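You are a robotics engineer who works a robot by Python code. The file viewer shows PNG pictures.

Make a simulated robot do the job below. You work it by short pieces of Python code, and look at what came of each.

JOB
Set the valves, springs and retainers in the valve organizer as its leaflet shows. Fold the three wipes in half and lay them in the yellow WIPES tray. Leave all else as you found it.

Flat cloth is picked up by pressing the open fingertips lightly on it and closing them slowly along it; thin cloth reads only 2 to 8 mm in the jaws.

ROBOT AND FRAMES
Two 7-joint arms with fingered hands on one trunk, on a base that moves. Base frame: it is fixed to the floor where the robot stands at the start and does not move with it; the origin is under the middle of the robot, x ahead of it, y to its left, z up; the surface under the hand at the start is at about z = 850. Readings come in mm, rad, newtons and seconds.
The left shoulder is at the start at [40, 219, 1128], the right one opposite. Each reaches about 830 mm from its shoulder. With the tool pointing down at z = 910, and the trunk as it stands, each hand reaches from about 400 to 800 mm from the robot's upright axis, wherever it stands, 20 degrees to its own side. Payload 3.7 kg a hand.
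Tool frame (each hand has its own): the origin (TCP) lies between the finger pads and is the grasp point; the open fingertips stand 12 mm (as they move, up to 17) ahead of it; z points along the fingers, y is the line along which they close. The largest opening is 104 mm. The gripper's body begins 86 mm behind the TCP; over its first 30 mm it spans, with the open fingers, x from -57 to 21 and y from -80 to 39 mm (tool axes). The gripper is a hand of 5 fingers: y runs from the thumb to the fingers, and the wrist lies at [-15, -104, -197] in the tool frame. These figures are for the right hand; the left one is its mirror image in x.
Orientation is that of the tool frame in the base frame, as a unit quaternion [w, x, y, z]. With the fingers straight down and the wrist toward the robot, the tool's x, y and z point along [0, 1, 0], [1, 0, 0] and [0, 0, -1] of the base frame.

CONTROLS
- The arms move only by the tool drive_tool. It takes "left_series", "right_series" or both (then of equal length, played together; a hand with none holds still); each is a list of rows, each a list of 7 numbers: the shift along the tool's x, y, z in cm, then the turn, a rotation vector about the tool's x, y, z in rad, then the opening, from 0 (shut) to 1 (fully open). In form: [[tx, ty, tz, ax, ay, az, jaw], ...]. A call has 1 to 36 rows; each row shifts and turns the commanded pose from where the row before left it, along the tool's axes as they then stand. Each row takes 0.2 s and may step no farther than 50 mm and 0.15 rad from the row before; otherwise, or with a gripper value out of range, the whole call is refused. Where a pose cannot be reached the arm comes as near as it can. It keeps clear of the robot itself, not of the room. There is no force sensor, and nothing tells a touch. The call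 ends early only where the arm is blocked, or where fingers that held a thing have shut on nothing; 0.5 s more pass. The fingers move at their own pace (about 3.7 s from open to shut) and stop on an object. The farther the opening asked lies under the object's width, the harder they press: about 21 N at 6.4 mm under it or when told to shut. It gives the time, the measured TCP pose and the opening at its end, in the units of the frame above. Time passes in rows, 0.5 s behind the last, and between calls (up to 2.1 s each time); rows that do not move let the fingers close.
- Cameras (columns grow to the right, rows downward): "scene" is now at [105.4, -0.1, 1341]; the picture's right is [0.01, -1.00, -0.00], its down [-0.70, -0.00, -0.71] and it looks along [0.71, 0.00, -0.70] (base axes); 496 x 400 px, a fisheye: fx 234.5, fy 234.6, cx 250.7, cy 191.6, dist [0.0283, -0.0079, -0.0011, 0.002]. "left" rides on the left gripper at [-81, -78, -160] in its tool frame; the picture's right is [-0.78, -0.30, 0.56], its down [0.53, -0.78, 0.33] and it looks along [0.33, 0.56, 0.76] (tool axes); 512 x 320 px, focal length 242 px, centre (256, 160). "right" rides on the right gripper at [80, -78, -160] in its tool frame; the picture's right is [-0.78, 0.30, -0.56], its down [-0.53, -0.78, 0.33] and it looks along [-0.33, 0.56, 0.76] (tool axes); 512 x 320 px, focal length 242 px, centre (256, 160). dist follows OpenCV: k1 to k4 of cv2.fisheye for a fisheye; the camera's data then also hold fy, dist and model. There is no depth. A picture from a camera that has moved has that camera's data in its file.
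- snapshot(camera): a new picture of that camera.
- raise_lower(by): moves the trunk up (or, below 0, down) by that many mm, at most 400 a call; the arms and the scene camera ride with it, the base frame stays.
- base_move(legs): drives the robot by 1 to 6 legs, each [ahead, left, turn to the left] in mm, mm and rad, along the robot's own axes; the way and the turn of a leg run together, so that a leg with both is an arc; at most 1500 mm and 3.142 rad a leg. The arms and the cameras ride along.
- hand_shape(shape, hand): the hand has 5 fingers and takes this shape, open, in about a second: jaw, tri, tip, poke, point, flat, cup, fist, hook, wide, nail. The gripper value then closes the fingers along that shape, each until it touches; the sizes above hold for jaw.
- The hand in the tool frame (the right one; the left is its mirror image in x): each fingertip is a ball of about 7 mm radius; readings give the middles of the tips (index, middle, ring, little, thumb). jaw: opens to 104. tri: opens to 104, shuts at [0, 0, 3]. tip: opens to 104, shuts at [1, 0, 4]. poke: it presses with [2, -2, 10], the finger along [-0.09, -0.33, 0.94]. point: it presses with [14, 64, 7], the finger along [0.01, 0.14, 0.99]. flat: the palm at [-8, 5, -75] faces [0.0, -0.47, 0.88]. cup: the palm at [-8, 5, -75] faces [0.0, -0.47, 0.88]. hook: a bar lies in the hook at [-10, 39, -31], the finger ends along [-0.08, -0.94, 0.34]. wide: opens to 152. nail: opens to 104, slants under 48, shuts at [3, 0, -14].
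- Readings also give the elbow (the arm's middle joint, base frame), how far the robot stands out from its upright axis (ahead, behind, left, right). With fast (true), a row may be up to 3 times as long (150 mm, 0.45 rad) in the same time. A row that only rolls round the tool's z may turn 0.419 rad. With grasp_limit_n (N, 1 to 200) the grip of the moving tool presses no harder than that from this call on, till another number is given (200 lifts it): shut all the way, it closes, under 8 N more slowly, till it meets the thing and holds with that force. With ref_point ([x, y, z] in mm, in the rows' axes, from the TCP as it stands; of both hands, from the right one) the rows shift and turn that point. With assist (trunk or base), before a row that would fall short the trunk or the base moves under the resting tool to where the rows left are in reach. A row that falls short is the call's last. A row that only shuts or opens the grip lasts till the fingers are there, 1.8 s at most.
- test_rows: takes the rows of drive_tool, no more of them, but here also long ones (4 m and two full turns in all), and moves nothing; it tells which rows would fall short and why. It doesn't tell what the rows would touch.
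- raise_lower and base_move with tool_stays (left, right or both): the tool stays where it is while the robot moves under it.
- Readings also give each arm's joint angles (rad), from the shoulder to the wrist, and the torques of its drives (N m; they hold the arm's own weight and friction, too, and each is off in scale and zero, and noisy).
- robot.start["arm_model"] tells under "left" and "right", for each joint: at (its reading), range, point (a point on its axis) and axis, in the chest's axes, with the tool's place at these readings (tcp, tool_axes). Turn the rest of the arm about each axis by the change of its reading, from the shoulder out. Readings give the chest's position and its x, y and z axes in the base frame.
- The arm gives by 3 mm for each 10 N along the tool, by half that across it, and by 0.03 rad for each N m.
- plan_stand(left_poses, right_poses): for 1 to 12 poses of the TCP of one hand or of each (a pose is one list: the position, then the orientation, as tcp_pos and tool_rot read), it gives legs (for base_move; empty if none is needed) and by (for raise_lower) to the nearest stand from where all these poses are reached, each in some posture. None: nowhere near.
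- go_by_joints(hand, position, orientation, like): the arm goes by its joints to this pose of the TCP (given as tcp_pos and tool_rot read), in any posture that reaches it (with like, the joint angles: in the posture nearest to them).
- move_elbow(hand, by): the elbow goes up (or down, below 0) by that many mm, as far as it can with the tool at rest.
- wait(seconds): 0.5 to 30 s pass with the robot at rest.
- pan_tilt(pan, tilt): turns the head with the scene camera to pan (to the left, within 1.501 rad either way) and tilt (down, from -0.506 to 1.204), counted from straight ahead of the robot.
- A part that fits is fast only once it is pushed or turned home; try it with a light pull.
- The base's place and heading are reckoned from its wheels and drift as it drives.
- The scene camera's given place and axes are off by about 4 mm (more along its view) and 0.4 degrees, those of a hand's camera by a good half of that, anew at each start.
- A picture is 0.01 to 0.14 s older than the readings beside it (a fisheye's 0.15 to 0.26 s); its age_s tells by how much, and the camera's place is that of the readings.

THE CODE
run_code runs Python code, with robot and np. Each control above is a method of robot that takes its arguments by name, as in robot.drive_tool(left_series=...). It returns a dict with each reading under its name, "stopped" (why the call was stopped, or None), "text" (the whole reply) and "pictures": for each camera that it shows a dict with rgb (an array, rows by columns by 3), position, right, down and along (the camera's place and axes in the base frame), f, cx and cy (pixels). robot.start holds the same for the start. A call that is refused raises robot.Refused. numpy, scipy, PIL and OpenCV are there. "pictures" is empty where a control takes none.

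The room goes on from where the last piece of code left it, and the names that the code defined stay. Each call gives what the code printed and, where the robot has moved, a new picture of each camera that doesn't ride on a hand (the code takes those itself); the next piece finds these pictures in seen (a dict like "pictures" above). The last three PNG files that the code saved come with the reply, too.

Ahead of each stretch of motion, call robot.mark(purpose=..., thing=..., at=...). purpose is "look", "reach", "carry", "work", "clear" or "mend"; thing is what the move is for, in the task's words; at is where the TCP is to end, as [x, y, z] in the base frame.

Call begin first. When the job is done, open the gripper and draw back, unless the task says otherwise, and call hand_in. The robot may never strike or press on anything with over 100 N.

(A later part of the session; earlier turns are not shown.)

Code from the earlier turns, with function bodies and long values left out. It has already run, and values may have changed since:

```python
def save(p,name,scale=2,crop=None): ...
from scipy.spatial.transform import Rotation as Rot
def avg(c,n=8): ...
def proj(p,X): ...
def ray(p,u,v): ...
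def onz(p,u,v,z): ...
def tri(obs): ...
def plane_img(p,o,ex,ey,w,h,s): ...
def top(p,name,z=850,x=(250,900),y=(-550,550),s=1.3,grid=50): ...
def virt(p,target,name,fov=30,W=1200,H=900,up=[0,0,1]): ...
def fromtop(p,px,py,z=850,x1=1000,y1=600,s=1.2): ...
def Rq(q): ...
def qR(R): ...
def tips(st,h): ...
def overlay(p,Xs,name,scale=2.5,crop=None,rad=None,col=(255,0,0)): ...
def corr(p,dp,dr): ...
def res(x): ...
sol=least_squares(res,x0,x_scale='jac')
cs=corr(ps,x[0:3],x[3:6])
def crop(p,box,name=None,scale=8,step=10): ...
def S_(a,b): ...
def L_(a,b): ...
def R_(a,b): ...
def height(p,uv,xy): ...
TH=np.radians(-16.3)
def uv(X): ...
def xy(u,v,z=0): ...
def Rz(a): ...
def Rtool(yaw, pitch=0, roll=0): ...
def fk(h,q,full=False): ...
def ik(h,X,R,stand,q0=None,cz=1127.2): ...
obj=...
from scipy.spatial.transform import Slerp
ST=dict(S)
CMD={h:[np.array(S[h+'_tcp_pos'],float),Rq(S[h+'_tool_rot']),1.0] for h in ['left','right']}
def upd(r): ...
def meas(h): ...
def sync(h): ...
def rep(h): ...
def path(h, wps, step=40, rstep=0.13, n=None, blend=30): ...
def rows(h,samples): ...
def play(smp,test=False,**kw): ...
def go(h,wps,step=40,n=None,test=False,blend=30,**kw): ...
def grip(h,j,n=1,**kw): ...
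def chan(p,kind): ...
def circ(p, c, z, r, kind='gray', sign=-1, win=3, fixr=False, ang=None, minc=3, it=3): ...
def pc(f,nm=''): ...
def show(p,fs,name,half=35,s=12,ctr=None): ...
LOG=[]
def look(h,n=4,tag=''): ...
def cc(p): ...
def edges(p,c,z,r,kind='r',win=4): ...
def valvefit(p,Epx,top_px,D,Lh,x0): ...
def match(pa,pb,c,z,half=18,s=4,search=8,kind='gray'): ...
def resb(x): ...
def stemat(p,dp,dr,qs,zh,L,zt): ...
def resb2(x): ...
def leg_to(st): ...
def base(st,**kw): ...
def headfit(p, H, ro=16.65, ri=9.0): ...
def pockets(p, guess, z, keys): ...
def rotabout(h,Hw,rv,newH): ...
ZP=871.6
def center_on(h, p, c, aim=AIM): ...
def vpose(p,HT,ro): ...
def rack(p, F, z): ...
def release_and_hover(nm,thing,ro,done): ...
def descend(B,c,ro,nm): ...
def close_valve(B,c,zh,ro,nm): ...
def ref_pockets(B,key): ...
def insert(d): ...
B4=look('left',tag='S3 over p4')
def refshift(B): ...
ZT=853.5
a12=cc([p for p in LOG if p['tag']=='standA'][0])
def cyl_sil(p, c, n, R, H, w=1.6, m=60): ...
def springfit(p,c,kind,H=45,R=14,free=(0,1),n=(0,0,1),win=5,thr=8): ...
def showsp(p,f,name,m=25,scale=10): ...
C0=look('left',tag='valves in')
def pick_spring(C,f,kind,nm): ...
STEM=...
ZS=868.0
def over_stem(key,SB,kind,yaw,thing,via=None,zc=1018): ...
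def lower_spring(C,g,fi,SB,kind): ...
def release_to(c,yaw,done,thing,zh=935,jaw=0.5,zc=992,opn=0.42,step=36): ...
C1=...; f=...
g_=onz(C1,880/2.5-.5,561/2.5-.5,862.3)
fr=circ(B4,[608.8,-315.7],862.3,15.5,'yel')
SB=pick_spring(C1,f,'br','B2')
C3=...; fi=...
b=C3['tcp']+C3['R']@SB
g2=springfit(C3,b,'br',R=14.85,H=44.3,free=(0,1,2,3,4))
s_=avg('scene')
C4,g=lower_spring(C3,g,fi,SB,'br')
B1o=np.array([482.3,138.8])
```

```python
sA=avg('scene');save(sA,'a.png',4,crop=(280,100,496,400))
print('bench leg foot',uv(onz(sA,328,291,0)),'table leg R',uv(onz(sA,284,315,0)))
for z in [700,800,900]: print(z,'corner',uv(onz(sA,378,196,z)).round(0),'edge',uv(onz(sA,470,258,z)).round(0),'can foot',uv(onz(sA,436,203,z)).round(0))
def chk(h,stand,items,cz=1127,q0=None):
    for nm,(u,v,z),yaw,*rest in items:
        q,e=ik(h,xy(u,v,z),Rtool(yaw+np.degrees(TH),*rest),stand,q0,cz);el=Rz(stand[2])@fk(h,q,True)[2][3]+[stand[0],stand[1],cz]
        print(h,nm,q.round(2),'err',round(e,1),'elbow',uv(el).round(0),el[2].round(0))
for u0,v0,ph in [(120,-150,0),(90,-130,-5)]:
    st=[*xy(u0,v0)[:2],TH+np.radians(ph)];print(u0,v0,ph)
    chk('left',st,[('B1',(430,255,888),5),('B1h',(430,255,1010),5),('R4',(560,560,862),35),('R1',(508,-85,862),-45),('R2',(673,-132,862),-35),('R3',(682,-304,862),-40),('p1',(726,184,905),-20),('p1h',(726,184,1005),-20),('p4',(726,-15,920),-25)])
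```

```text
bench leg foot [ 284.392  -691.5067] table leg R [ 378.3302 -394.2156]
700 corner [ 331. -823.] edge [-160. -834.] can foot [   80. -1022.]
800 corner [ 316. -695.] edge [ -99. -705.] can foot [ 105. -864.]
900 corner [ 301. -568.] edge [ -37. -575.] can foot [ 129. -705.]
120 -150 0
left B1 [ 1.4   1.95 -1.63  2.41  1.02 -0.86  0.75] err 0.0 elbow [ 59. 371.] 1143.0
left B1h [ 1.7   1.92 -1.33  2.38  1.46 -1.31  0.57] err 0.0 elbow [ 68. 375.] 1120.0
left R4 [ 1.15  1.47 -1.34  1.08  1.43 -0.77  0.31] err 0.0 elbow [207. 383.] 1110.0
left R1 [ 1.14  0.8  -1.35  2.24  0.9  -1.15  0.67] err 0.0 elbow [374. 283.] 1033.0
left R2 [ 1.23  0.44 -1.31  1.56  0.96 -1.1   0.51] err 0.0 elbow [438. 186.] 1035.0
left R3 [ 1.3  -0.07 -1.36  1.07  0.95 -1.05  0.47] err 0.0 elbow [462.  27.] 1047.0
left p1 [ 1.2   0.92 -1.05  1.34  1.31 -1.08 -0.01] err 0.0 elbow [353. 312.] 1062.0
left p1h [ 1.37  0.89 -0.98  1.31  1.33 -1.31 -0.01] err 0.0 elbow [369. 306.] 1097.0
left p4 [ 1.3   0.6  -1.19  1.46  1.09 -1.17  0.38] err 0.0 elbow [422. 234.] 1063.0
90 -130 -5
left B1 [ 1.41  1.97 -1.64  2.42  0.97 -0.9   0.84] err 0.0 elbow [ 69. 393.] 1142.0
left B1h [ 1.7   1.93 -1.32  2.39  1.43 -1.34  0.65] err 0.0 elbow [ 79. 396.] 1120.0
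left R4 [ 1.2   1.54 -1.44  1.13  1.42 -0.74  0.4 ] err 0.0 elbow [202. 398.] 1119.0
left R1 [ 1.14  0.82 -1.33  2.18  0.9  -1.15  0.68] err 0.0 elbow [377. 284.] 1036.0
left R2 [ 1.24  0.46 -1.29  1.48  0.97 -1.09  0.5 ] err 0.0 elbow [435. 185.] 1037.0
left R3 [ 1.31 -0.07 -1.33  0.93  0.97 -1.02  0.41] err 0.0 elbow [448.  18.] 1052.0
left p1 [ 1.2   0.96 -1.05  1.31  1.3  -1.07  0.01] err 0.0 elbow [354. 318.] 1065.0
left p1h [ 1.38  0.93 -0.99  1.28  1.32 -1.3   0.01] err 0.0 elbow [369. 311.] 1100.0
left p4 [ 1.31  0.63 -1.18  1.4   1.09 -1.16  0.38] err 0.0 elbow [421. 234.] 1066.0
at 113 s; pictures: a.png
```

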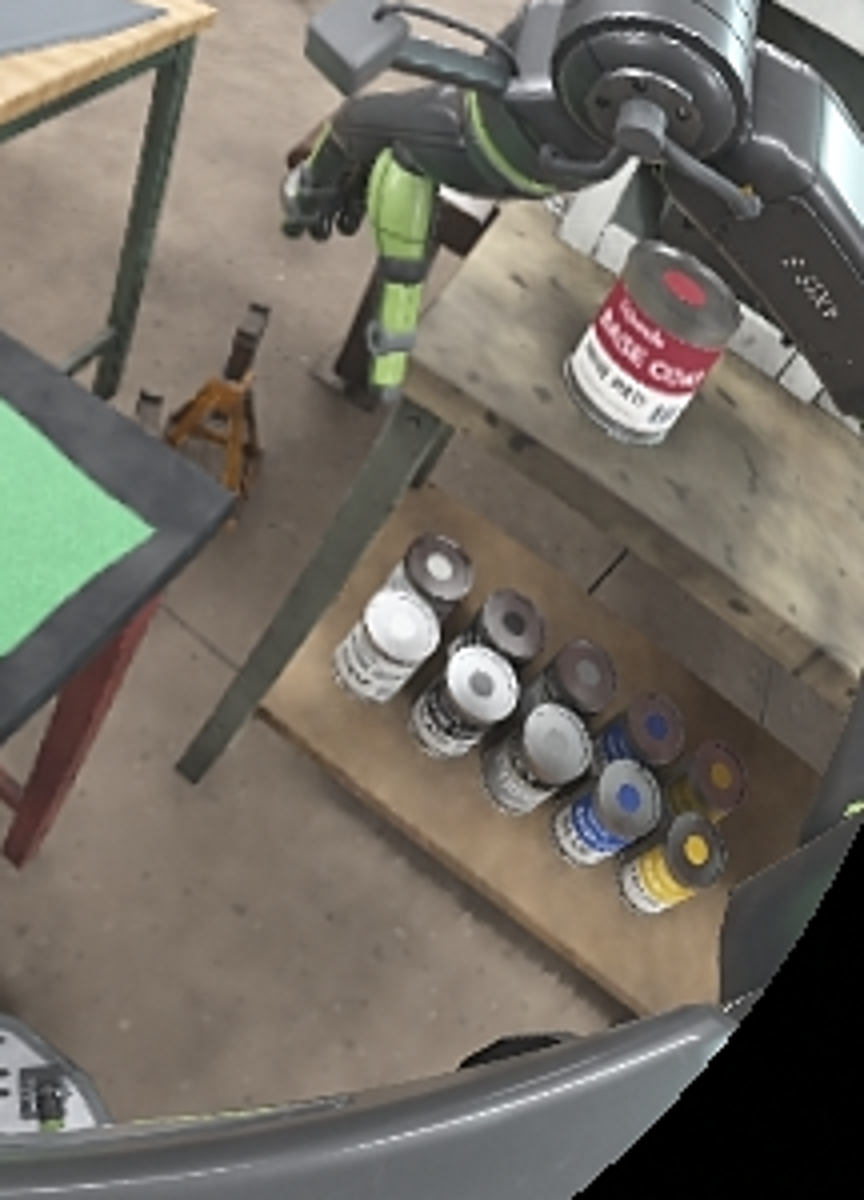

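```python
standB=[*xy(118,-150)[:2],TH]
def to_now(X,R,st):
    # pose that, after the base has gone to st, will be (X,R)
    x,y,th=ST['robot x, y, heading'];Rr=Rz(th-st[2]);return Rr@(np.array(X)-[st[0],st[1],0])+[x,y,0],Rr@R
p=CMD['left'][0];R=CMD['left'][1]
robot.mark(purpose='clear',thing='blue spring on its valve',at=[float(p[0]),float(p[1]),1000])
play({'left':[(p-[0,0,1],R,0.0),(p-[0,0,1],R,0.42)]})
Bp=xy(430,255,1000)
robot.mark(purpose='reach',thing='left blue spring',at=[float(Bp[0]),float(Bp[1]),888])
Xn,Rn=to_now(Bp,Rtool(np.degrees(TH)+3),standB);print(uv(Xn))
go('left',[([p[0],p[1],1003],R,0.42),(Xn,Rn,0.5)],step=32,blend=24)
D0=look('left',tag='three springs');save(D0,'b.png',2.5)
r=base(standB)
sync('right');CMD['left'][0]=meas('left')[0]-[0,0,0.8];CMD['left'][1]=Rtool(np.degrees(np.arctan2(meas('left')[1][1,1],meas('left')[1][0,1])))
C1=look('left',tag='B1 high');save(C1,'a.png',2.5)
```

```text
left t 114.9 pos [ 691.1 -216.6  904.1] err [ 1.1 -0.4  0.8] rot err [ 0.003 -0.003  0.005] w 43.8
[664.0136 147.3841]
left t 117.8 pos [ 678.5  -44.7 1000.5] err [-0.2  0.2  0.5] rot err [ 0.001 -0.002  0.006] w 51.0
leg [  40.268 -219.015    0.75 ]
stand [  73.2   -172.      -0.279] wanted [  71.157 -177.089   -0.284] t 120.3
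left t 120.3 pos [ 484.7  131.6 1000.1] err [0.  0.2 0.1] rot err [0.   0.   0.01] w 51.2
right t 120.3 pos [ 428.6 -504.7 1057.5] err [1.8 0.2 0.4] rot err [-0.001  0.002  0.005] w 103.6
at 120 s; pictures: scene, b.png, a.png
```

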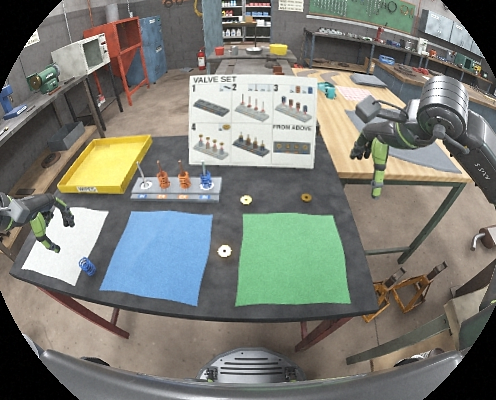

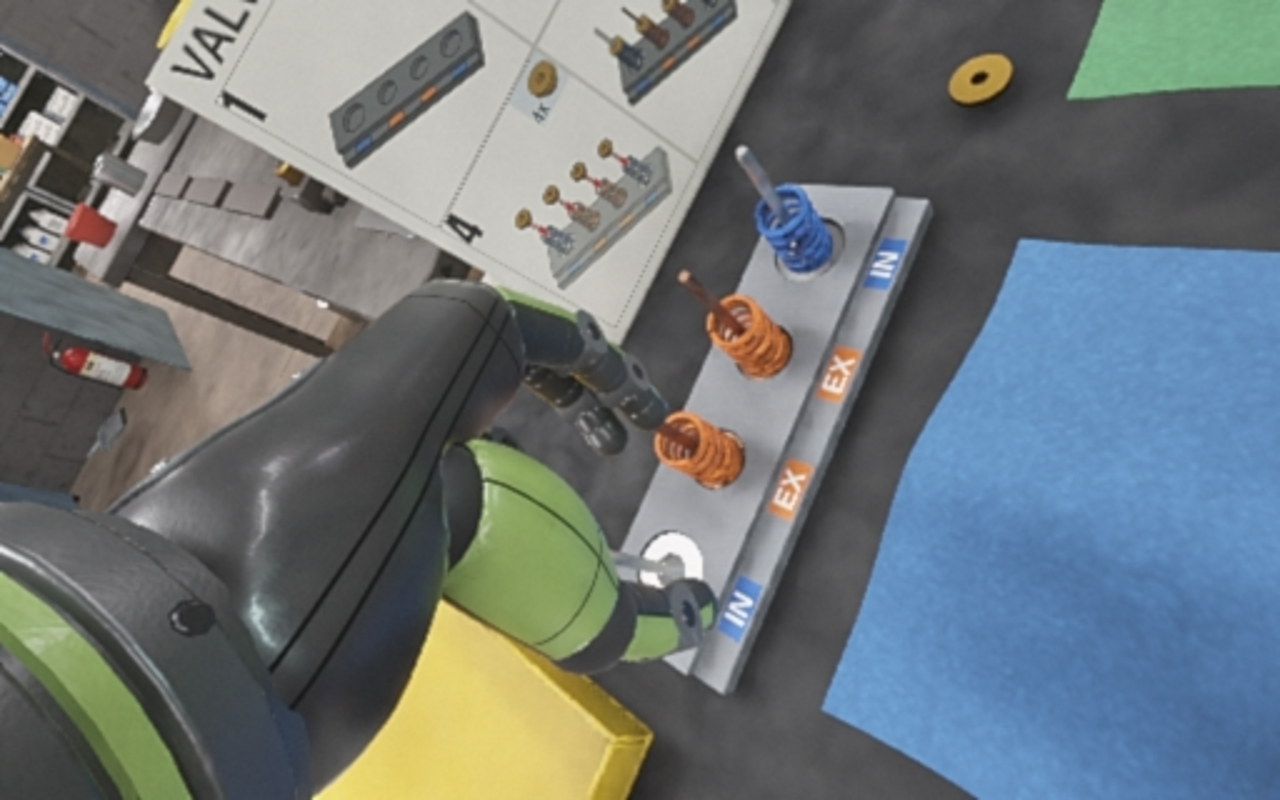

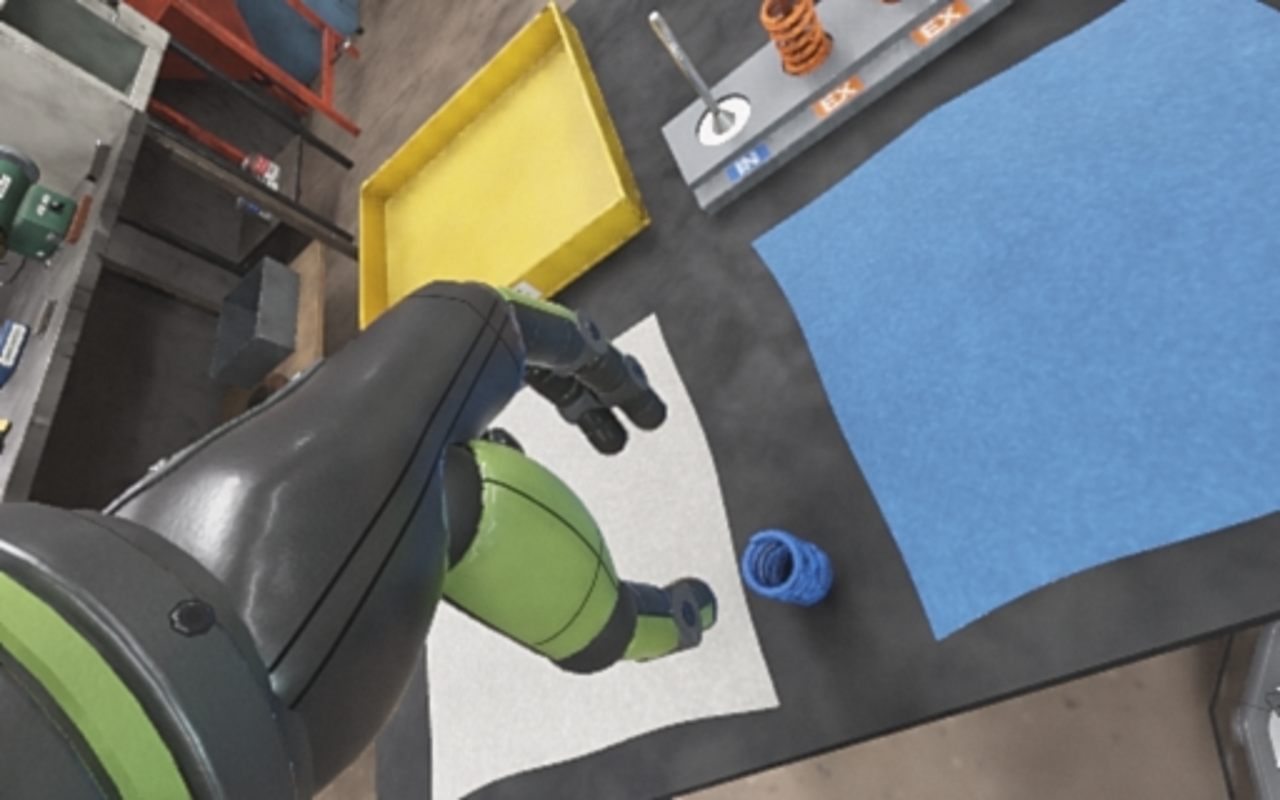

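```python
g_=onz(C1,800/2.5,575/2.5,ZT+8)
f=springfit(C1,[g_[0],g_[1],ZT],'br',R=14.9,H=44.3,win=8);print(f['x'].round(2),f['n'],f['N'],springfit(C1,f['x'][:3],'br',R=14.9,H=44.3,free=(0,1,2))['x'].round(2));showsp(C1,f,'a.png')
g_=onz(C1,723/2.5-.5,120/2.5-.5,ZP);fp=circ(C1,g_,ZP,21,'gray',sign=1,ang=[(-90,60)],fixr=True);pc(fp,'p1 rim')
fo,fi=headfit(C1,np.r_[g_[:2],ZS],20,9.2);pc(fo);pc(fi)
print(height(C1,(655/2.5-.5,16/2.5-.5),fi['c']))
shift=fi['c']-STEM['p1'];print('shift',shift)
if f['n']>80:
    SB=pick_spring(C1,f,'br','B1')
```

```text
[480.97 136.74 853.5    0.     0.    14.9   44.3 ] 106 106 [481.4  137.07 852.09   0.     0.    14.9   44.3 ]
p1 rim c [748.82 -17.18] z 871.6 d 42 n 35 / 50 rms 0.19
 c [750.35 -17.64] z 868.0 d 38.88 n 67 / 104 rms 0.2
 c [748.85 -16.67] z 868.0 d 18.15 n 76 / 87 rms 0.17
(np.float64(960.0), np.float64(0.8094400343828189))
shift [ 0.1477 10.5252]
left t 124.5 pos [479.3 136.5 889. ] err [-0.5 -0.5  1. ] rot err [ 0.003 -0.     0.002] w 24.4
[481.224 137.809 853.5    -0.133  -0.067  15.1    44.5  ] 101 151 [[-9.2, 18.1, 4.0], [9.2, 19.2, 3.0], [25.0, -7.3, -61.2], [36.2, -7.1, -66.4], [-0.2, -20.2, 2.9]]
spring bottom in tool [ 1.59  1.61 35.5 ]
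at 125 s; pictures: scene, a.png, b.png
```

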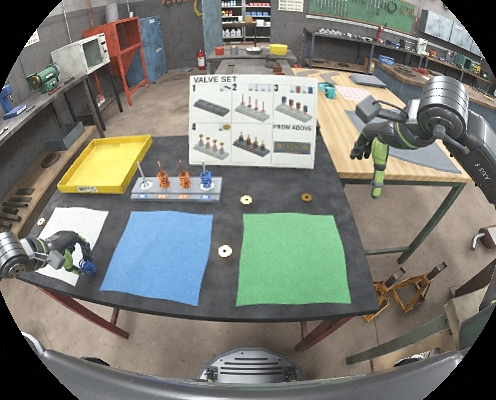

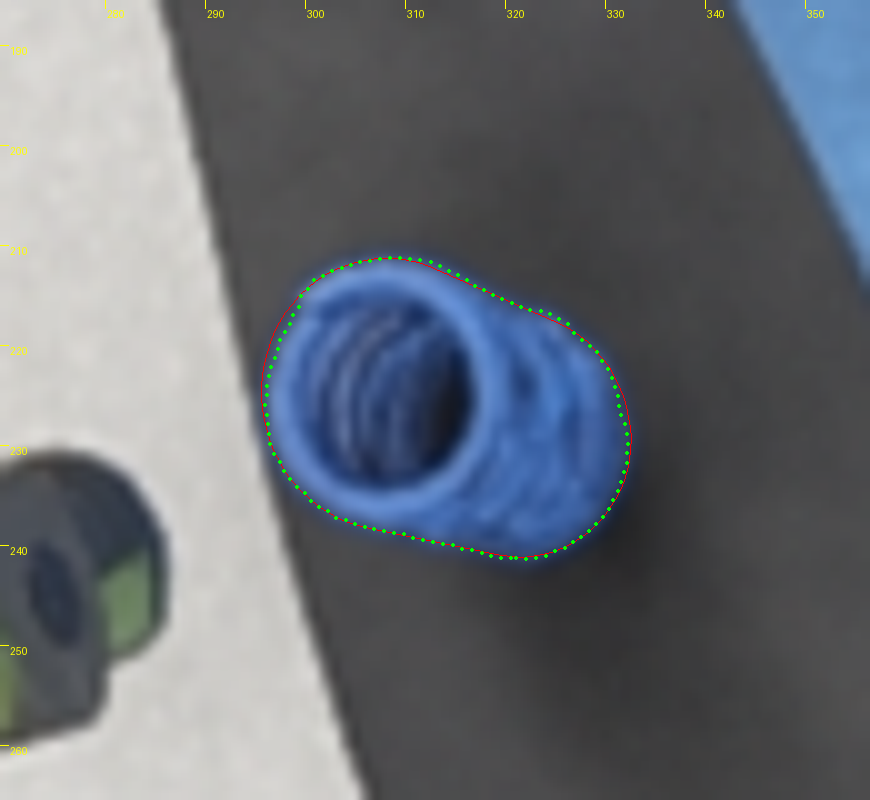

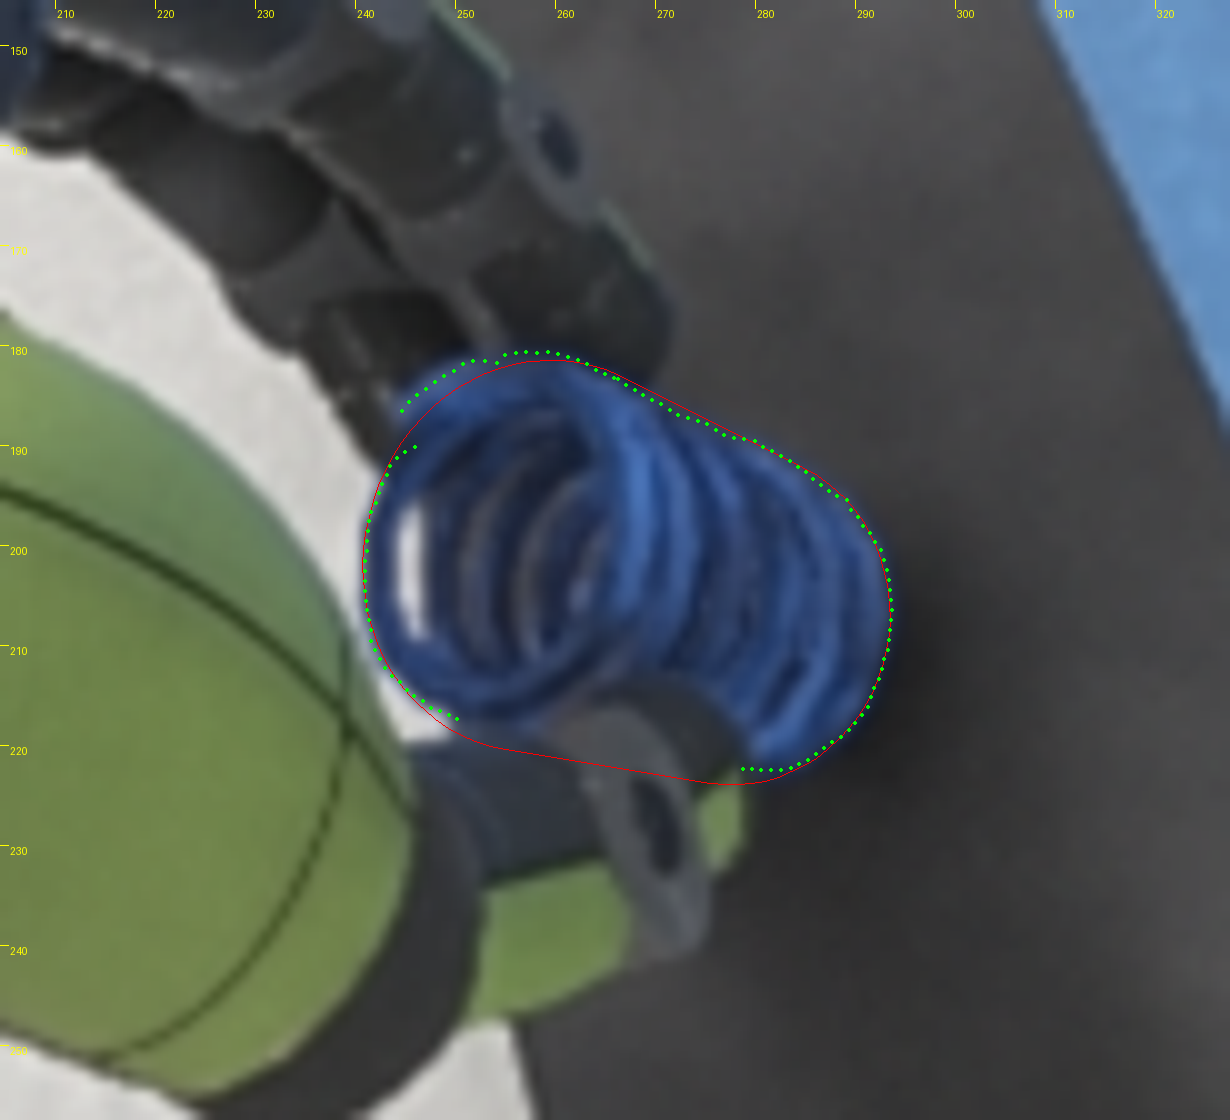

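```python
for k in STEM: STEM[k]=STEM[k]+shift
for k in ['R1','R2','R3']: obj[k]=obj[k]+shift
p=CMD['left'][0];SB=np.array([1.0,1.4,35.5])
C3,g,fi=over_stem('p1',SB,'br',-36,'blue spring onto the left IN valve',via=[p[0]+25,p[1]-14,1000],zc=1016)
b=C3['tcp']+C3['R']@SB
g=springfit(C3,b,'br',R=14.85,H=44.3,free=(0,1,3,4));print(g['x'].round(3),g['n'],g['N'],(C3['R'].T@(g['x'][:3]-C3['tcp'])).round(2),C3['R'].T@[g['x'][3],g['x'][4],1]);showsp(C3,g,'a.png',m=15,scale=14)
s_=avg('scene');crop(s_,(105,125,170,200),'c.png',14)
```

```text
left t 128.8 pos [ 746.6  -17.4 1000.9] err [-0.5 -0.7  0.9] rot err [0. 0. 0.] w 24.4
spring [748.346 -17.747 965.4    -0.087   0.009  15.1    44.5  ] 112 155 in tool [ 0.74  1.62 35.5 ]
cone c [748.02 -18.58] z 868.0 d 18.43 n 86 / 87 rms 0.16
[747.838 -17.932 965.4    -0.05    0.013  14.85   44.3  ] 118 155 [ 0.3   1.31 35.5 ] [-0.0188 -0.0485 -1.    ]
at 129 s; pictures: scene, b.png, a.png, c.png
```

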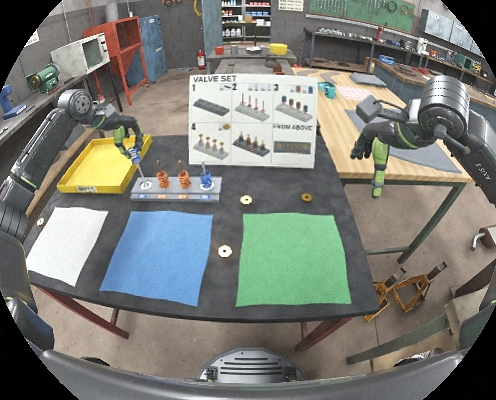

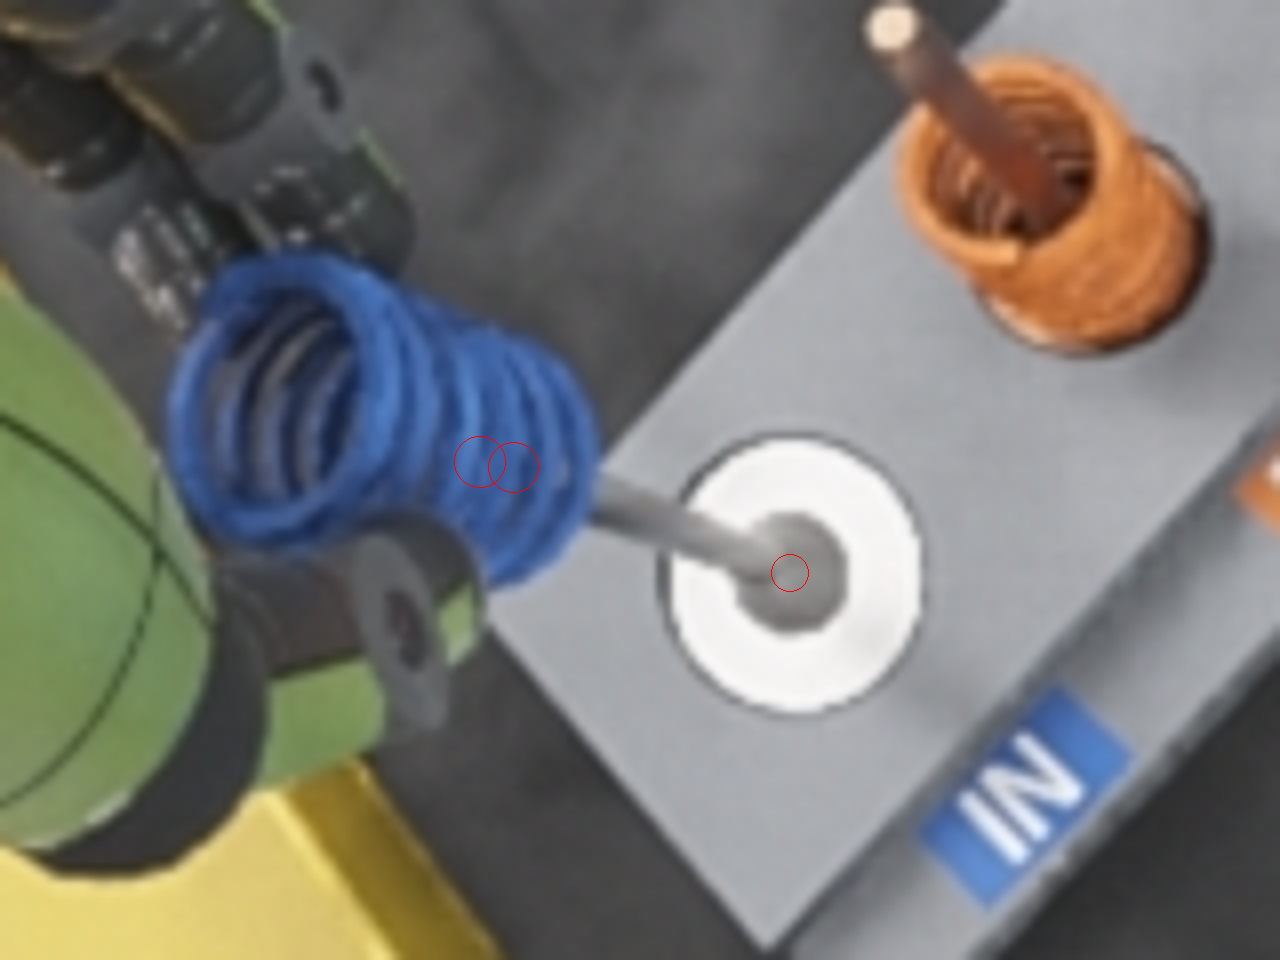

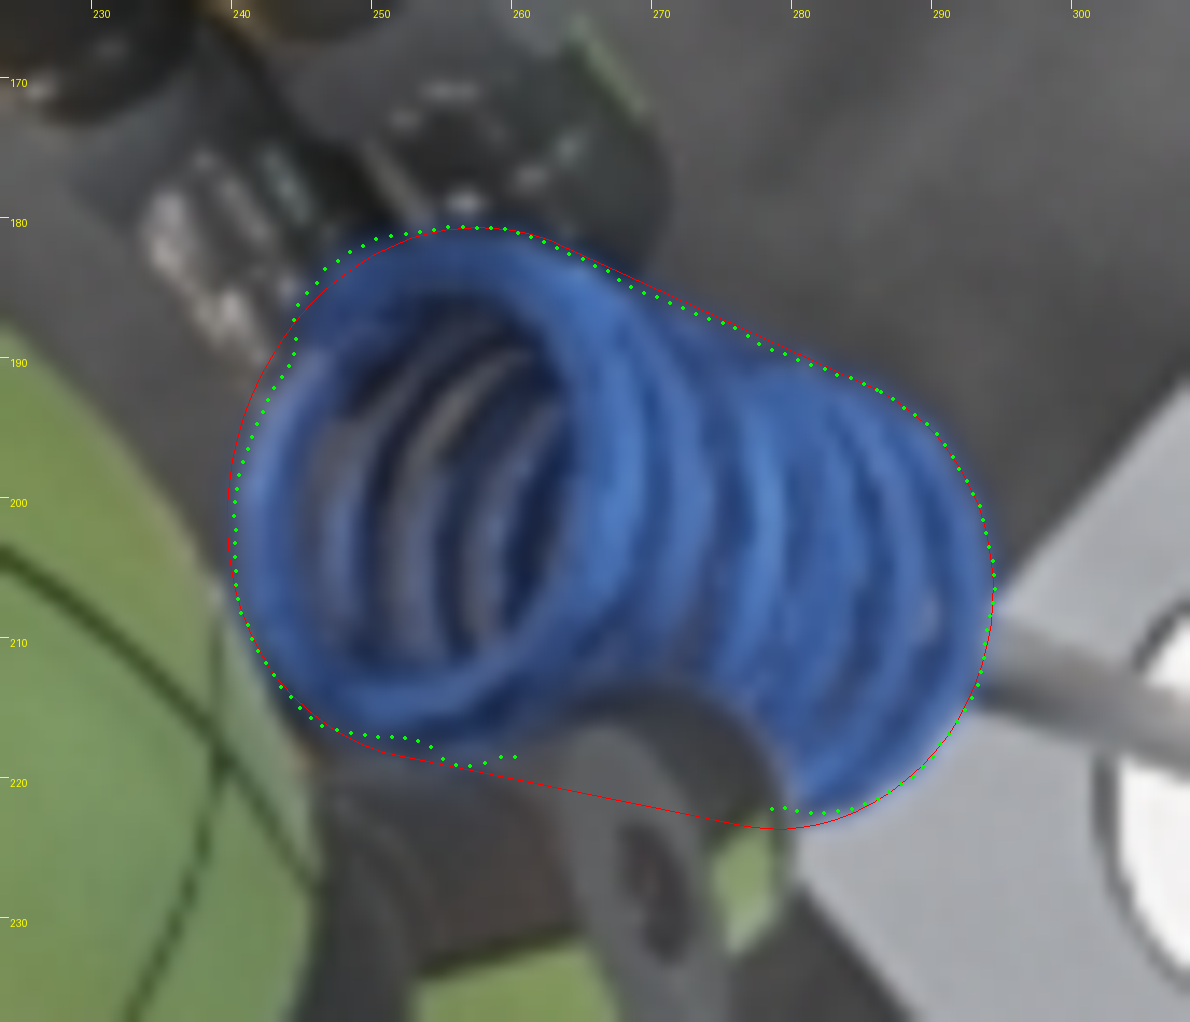

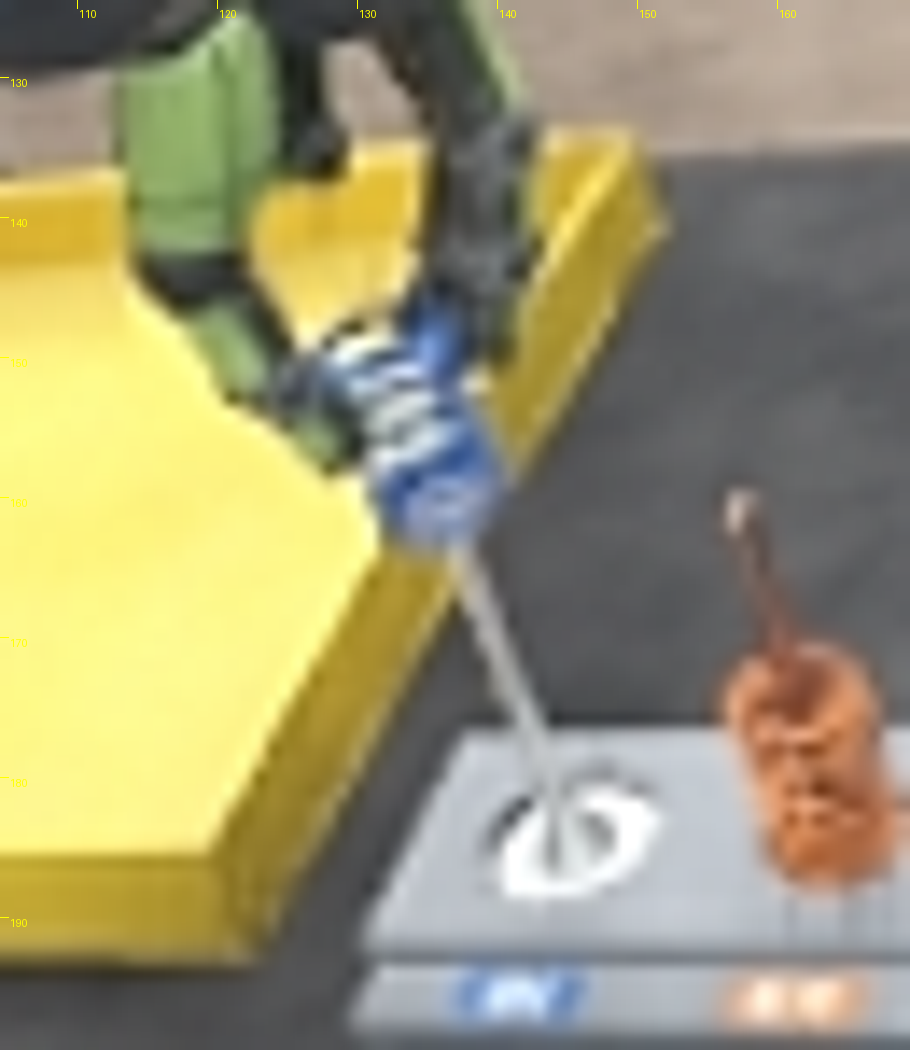

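```python
STEM['p1']=fi['c'].copy();E_p1=C3
g['x'][2]-=0.7
C4,g=lower_spring(C3,g,fi,SB,'br')
e=meas('left')[0]-CMD['left'][0]
R4=onz(corr(s_,sol.x[0:3]*0,sol.x[3:6]*0),40,222,862);print('R4 by scene',uv(R4),'p1 by scene',uv(onz(s_,145.3,184.5,868)),uv(STEM['p1']))
if e[2]<3 and np.linalg.norm(g['x'][:2]-fi['c'])<2:
    C1=release_to(xy(555,570)[:2],np.degrees(TH)+35,'blue spring on its valve','retainer at the far left',zh=915,jaw=0.48,step=36)
```

```text
left t 130.8 pos [746.6 -18.4 905.5] err [-0.7 -1.1  1.9] rot err [ 0.001 -0.002  0.   ] w 24.4
spring [748.616 -17.242 870.003  -0.053  -0.037  15.1    44.5  ] 106 156 in tool [ 2.06  0.92 35.5 ]
R4 by scene [553.4636 568.7149] p1 by scene [729.8097 195.8681] [723.169  192.1101]
left t 132.1 pos [746.4 -18.1 904.3] err [-0.9 -0.8  0.7] rot err [0.002 0.001 0.002] w 44.2
left t 136.2 pos [691.3 391.6 916.6] err [-1.4  0.3  1.6] rot err [0.    0.    0.002] w 49.2
at 136 s; pictures: scene, b.png, a.png
```

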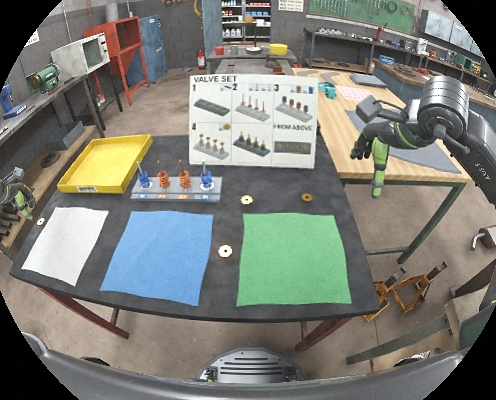

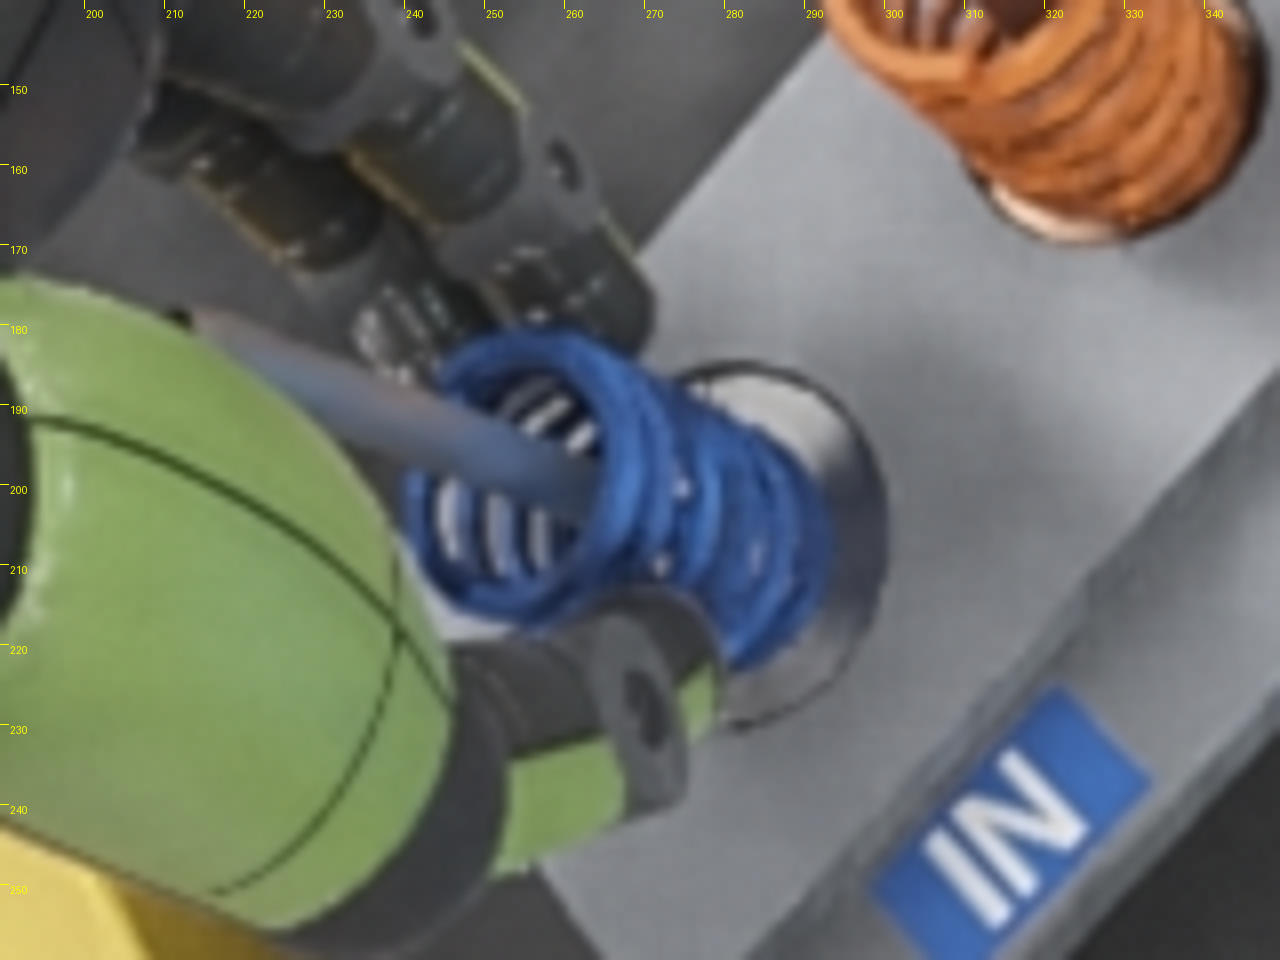

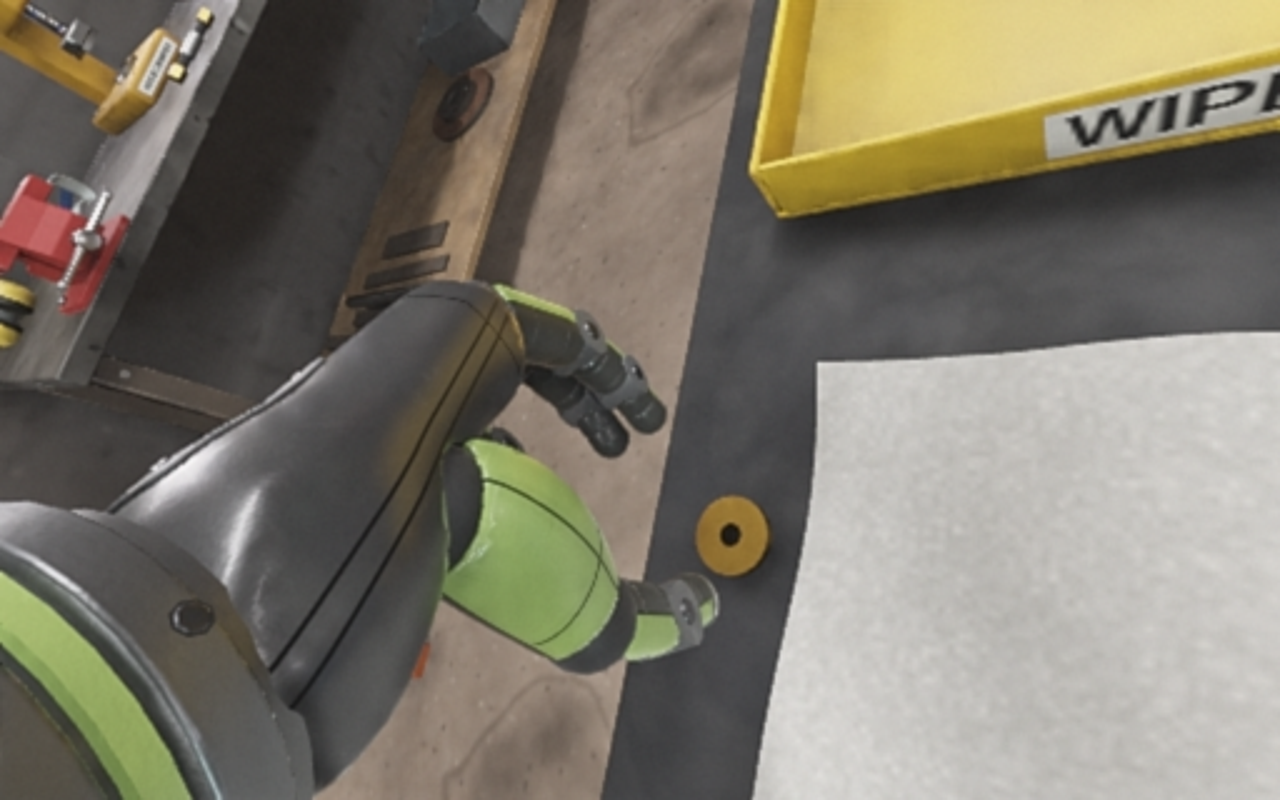

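```python
def retfit(p,c,z,ang=None,hw=1.5):
    az=np.degrees(np.arctan2(*(np.array(c[:2])-p['position'][:2])[::-1]))
    fo=circ(p,c,z,15,'yel',ang=ang);fh=circ(p,fo['c'],z,4.1,'r',sign=1,win=hw);return fo,fh
ZR=862.3
g_=onz(C1,732/2.5-.5,535/2.5-.5,ZR);fo,fh=retfit(C1,g_,ZR);pc(fo,'out');pc(fh,'hole');print(uv(fh['c']))
show(C1,[fo,fh],'a.png',half=45,s=10)
print('cloth edge',[uv(onz(C1,a/2.5,b/2.5,ZT)).round(0) for a,b in [(817,362),(807,530),(792,610),(775,680)]])
for nm,p,c in [('ret2',B4,[609,-315.4]),('ret2',a12,[609,-315.4]),('ret3',cc([q for q in LOG if q['tag']=='hover far orange spring'][0]),[569.7,-483.4]),('ret1',cc([q for q in LOG if q['tag']=='hover right blue spring'][0]),[463.9,-224.5])]:
    a,b=retfit(p,c,ZR);pc(a,nm);pc(b)
print('tray corner',uv(onz(C1,780/2.5,217/2.5,ZT)),height(C1,(750/2.5,171/2.5),onz(C1,780/2.5,217/2.5,ZT)))
q=cc([q for q in LOG if q['tag']=='C2 around again'][0]);crop(cc([q for q in LOG if q['tag']=='C2 hover'][0]),(440,0,512,50),'b.png',14)
crop(C0,(195,75,245,120),'c.png',20)
```

```text
out c [688.51 389.17] z 862.3 d 30.53 n 87 / 90 rms 0.12
hole c [688.58 389.44] z 862.3 d 8.63 n 90 / 90 rms 0.07
[551.5958 567.0453]
cloth edge [array([626., 545.]), array([558., 540.]), array([529., 542.]), array([504., 544.])]
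ret2 c [ 609.13 -315.37] z 862.3 d 30.42 n 90 / 90 rms 0.07
 c [ 609.18 -315.58] z 862.3 d 8.71 n 90 / 90 rms 0.06
ret2 c [ 609.21 -315.4 ] z 862.3 d 30.39 n 90 / 90 rms 0.11
 c [ 609.27 -315.68] z 862.3 d 8.63 n 90 / 90 rms 0.09
ret3 c [ 569.67 -483.44] z 862.3 d 31.29 n 88 / 90 rms 0.13
 c [ 569.48 -483.39] z 862.3 d 8.56 n 90 / 90 rms 0.1
ret1 c [ 463.87 -224.48] z 862.3 d 29.97 n 90 / 90 rms 0.16
 c [ 464.02 -224.7 ] z 862.3 d 8.9 n 90 / 90 rms 0.07
tray corner [700.6436 572.21  ] (np.float64(888.0), np.float64(0.36142621690130866))
at 136 s; pictures: a.png, b.png, c.png
```

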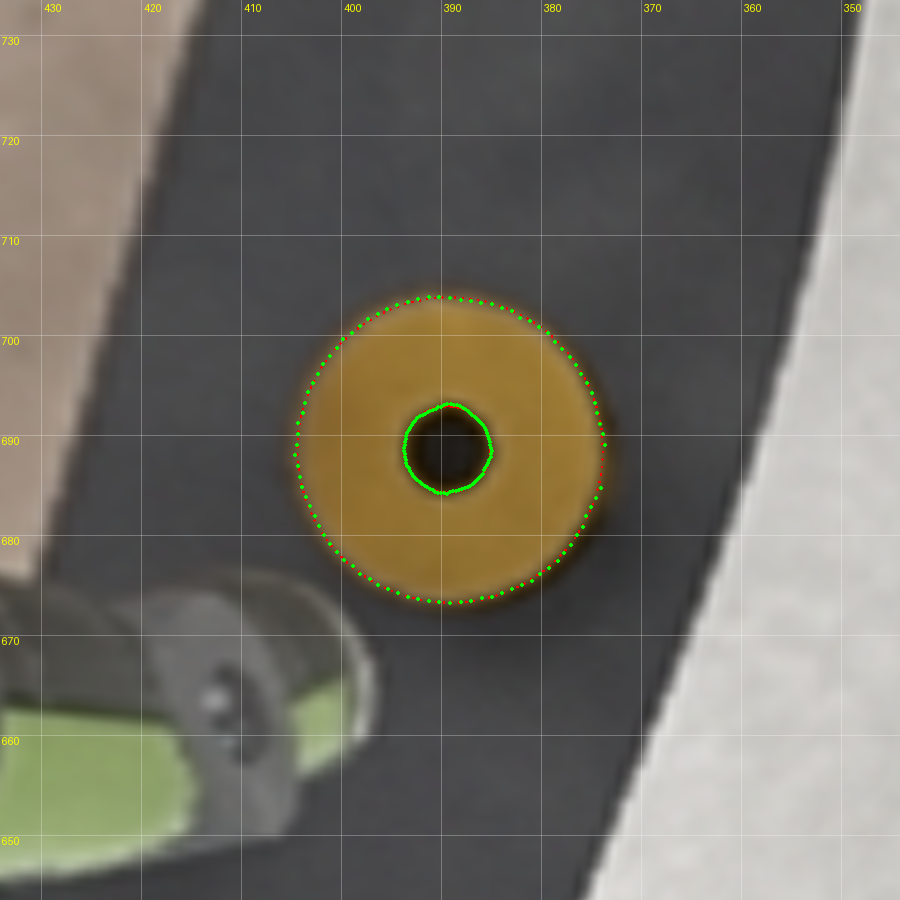

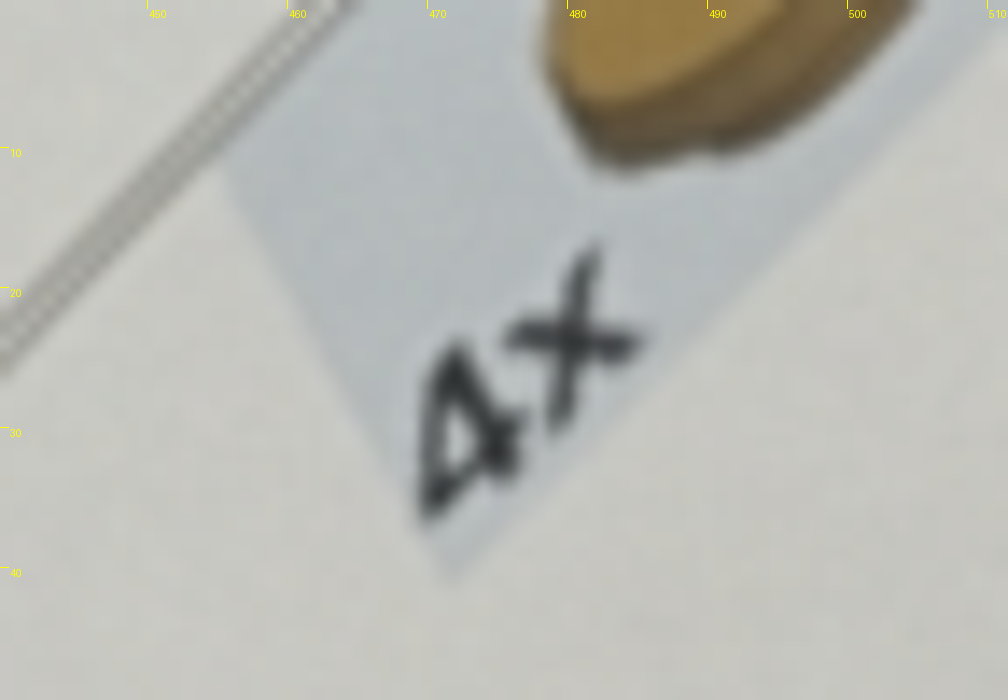

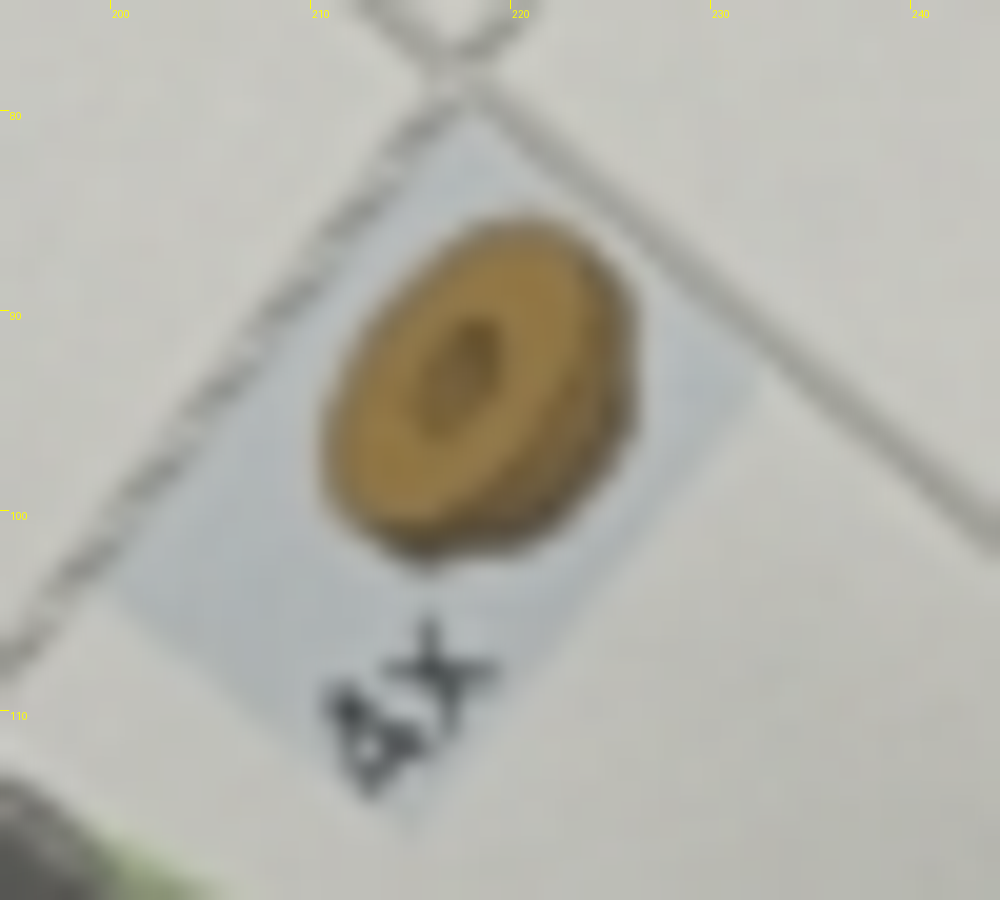

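```python
def down_ret(C,c,R,z=863.3):
    e=meas('left')[0]-CMD['left'][0];t=np.r_[c,0]-R@np.array([0,1.0,0])-e;t[2]=z
    p=CMD['left'][0];R0_=CMD['left'][1];sl=Slerp([0,1],Rot.from_matrix([R0_,R]))
    A=[(.2,.35),(.5,.75),(.75,1),(.9,1),(.97,1),(1,1)]
    play({'left':[(np.r_[p[:2]+(t[:2]-p[:2])*b,p[2]+(t[2]-p[2])*a],sl(b).as_matrix(),0.42) for a,b in A]})
    D=look('left',tag='ret around');fo,fh=retfit(D,c,ZR);pc(fo,'out');pc(fh,'hole');print('in tool',(D['R'].T@(np.r_[fh['c'],ZR]-D['tcp'])).round(2),ST['left_fingertips'],ST['left_joint torques'])
    print('parallax',tri([(C,*proj(C,[*c,ZR])),(D,*proj(D,[*fh['c'],ZR]))]))
    crop(D,(200,140,330,260),'b.png',10);return D,fo,fh
print(ST['left_joint torques'])
D1,fo,fh=down_ret(C1,fh['c'],Rtool(np.degrees(TH)+24))
```

```text
[7.15, 6.56, 6.41, -0.13, 0.08, 0.62, 0.08]
left t 137.6 pos [688.2 389.1 865.5] err [-0.8  0.1  2.2] rot err [-0.     0.003  0.003] w 44.2
out c [690.   388.81] z 862.3 d 30.94 n 90 / 90 rms 0.15
hole c [689.9  388.92] z 862.3 d 8.63 n 90 / 90 rms 0.07
in tool [-0.41  1.67  3.2 ] [[-8.6, 27.8, 3.4], [8.9, 28.9, 4.2], [24.7, -7.3, -54.7], [35.7, -7.9, -62.9], [0.3, -29.6, 3.3]] [6.16, 8.05, 5.37, -0.22, 0.31, 0.54, 0.12]
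parallax (array([687.4954, 386.4974, 867.5546]), [0.5, 0.5])
at 138 s; pictures: scene, b.png
```

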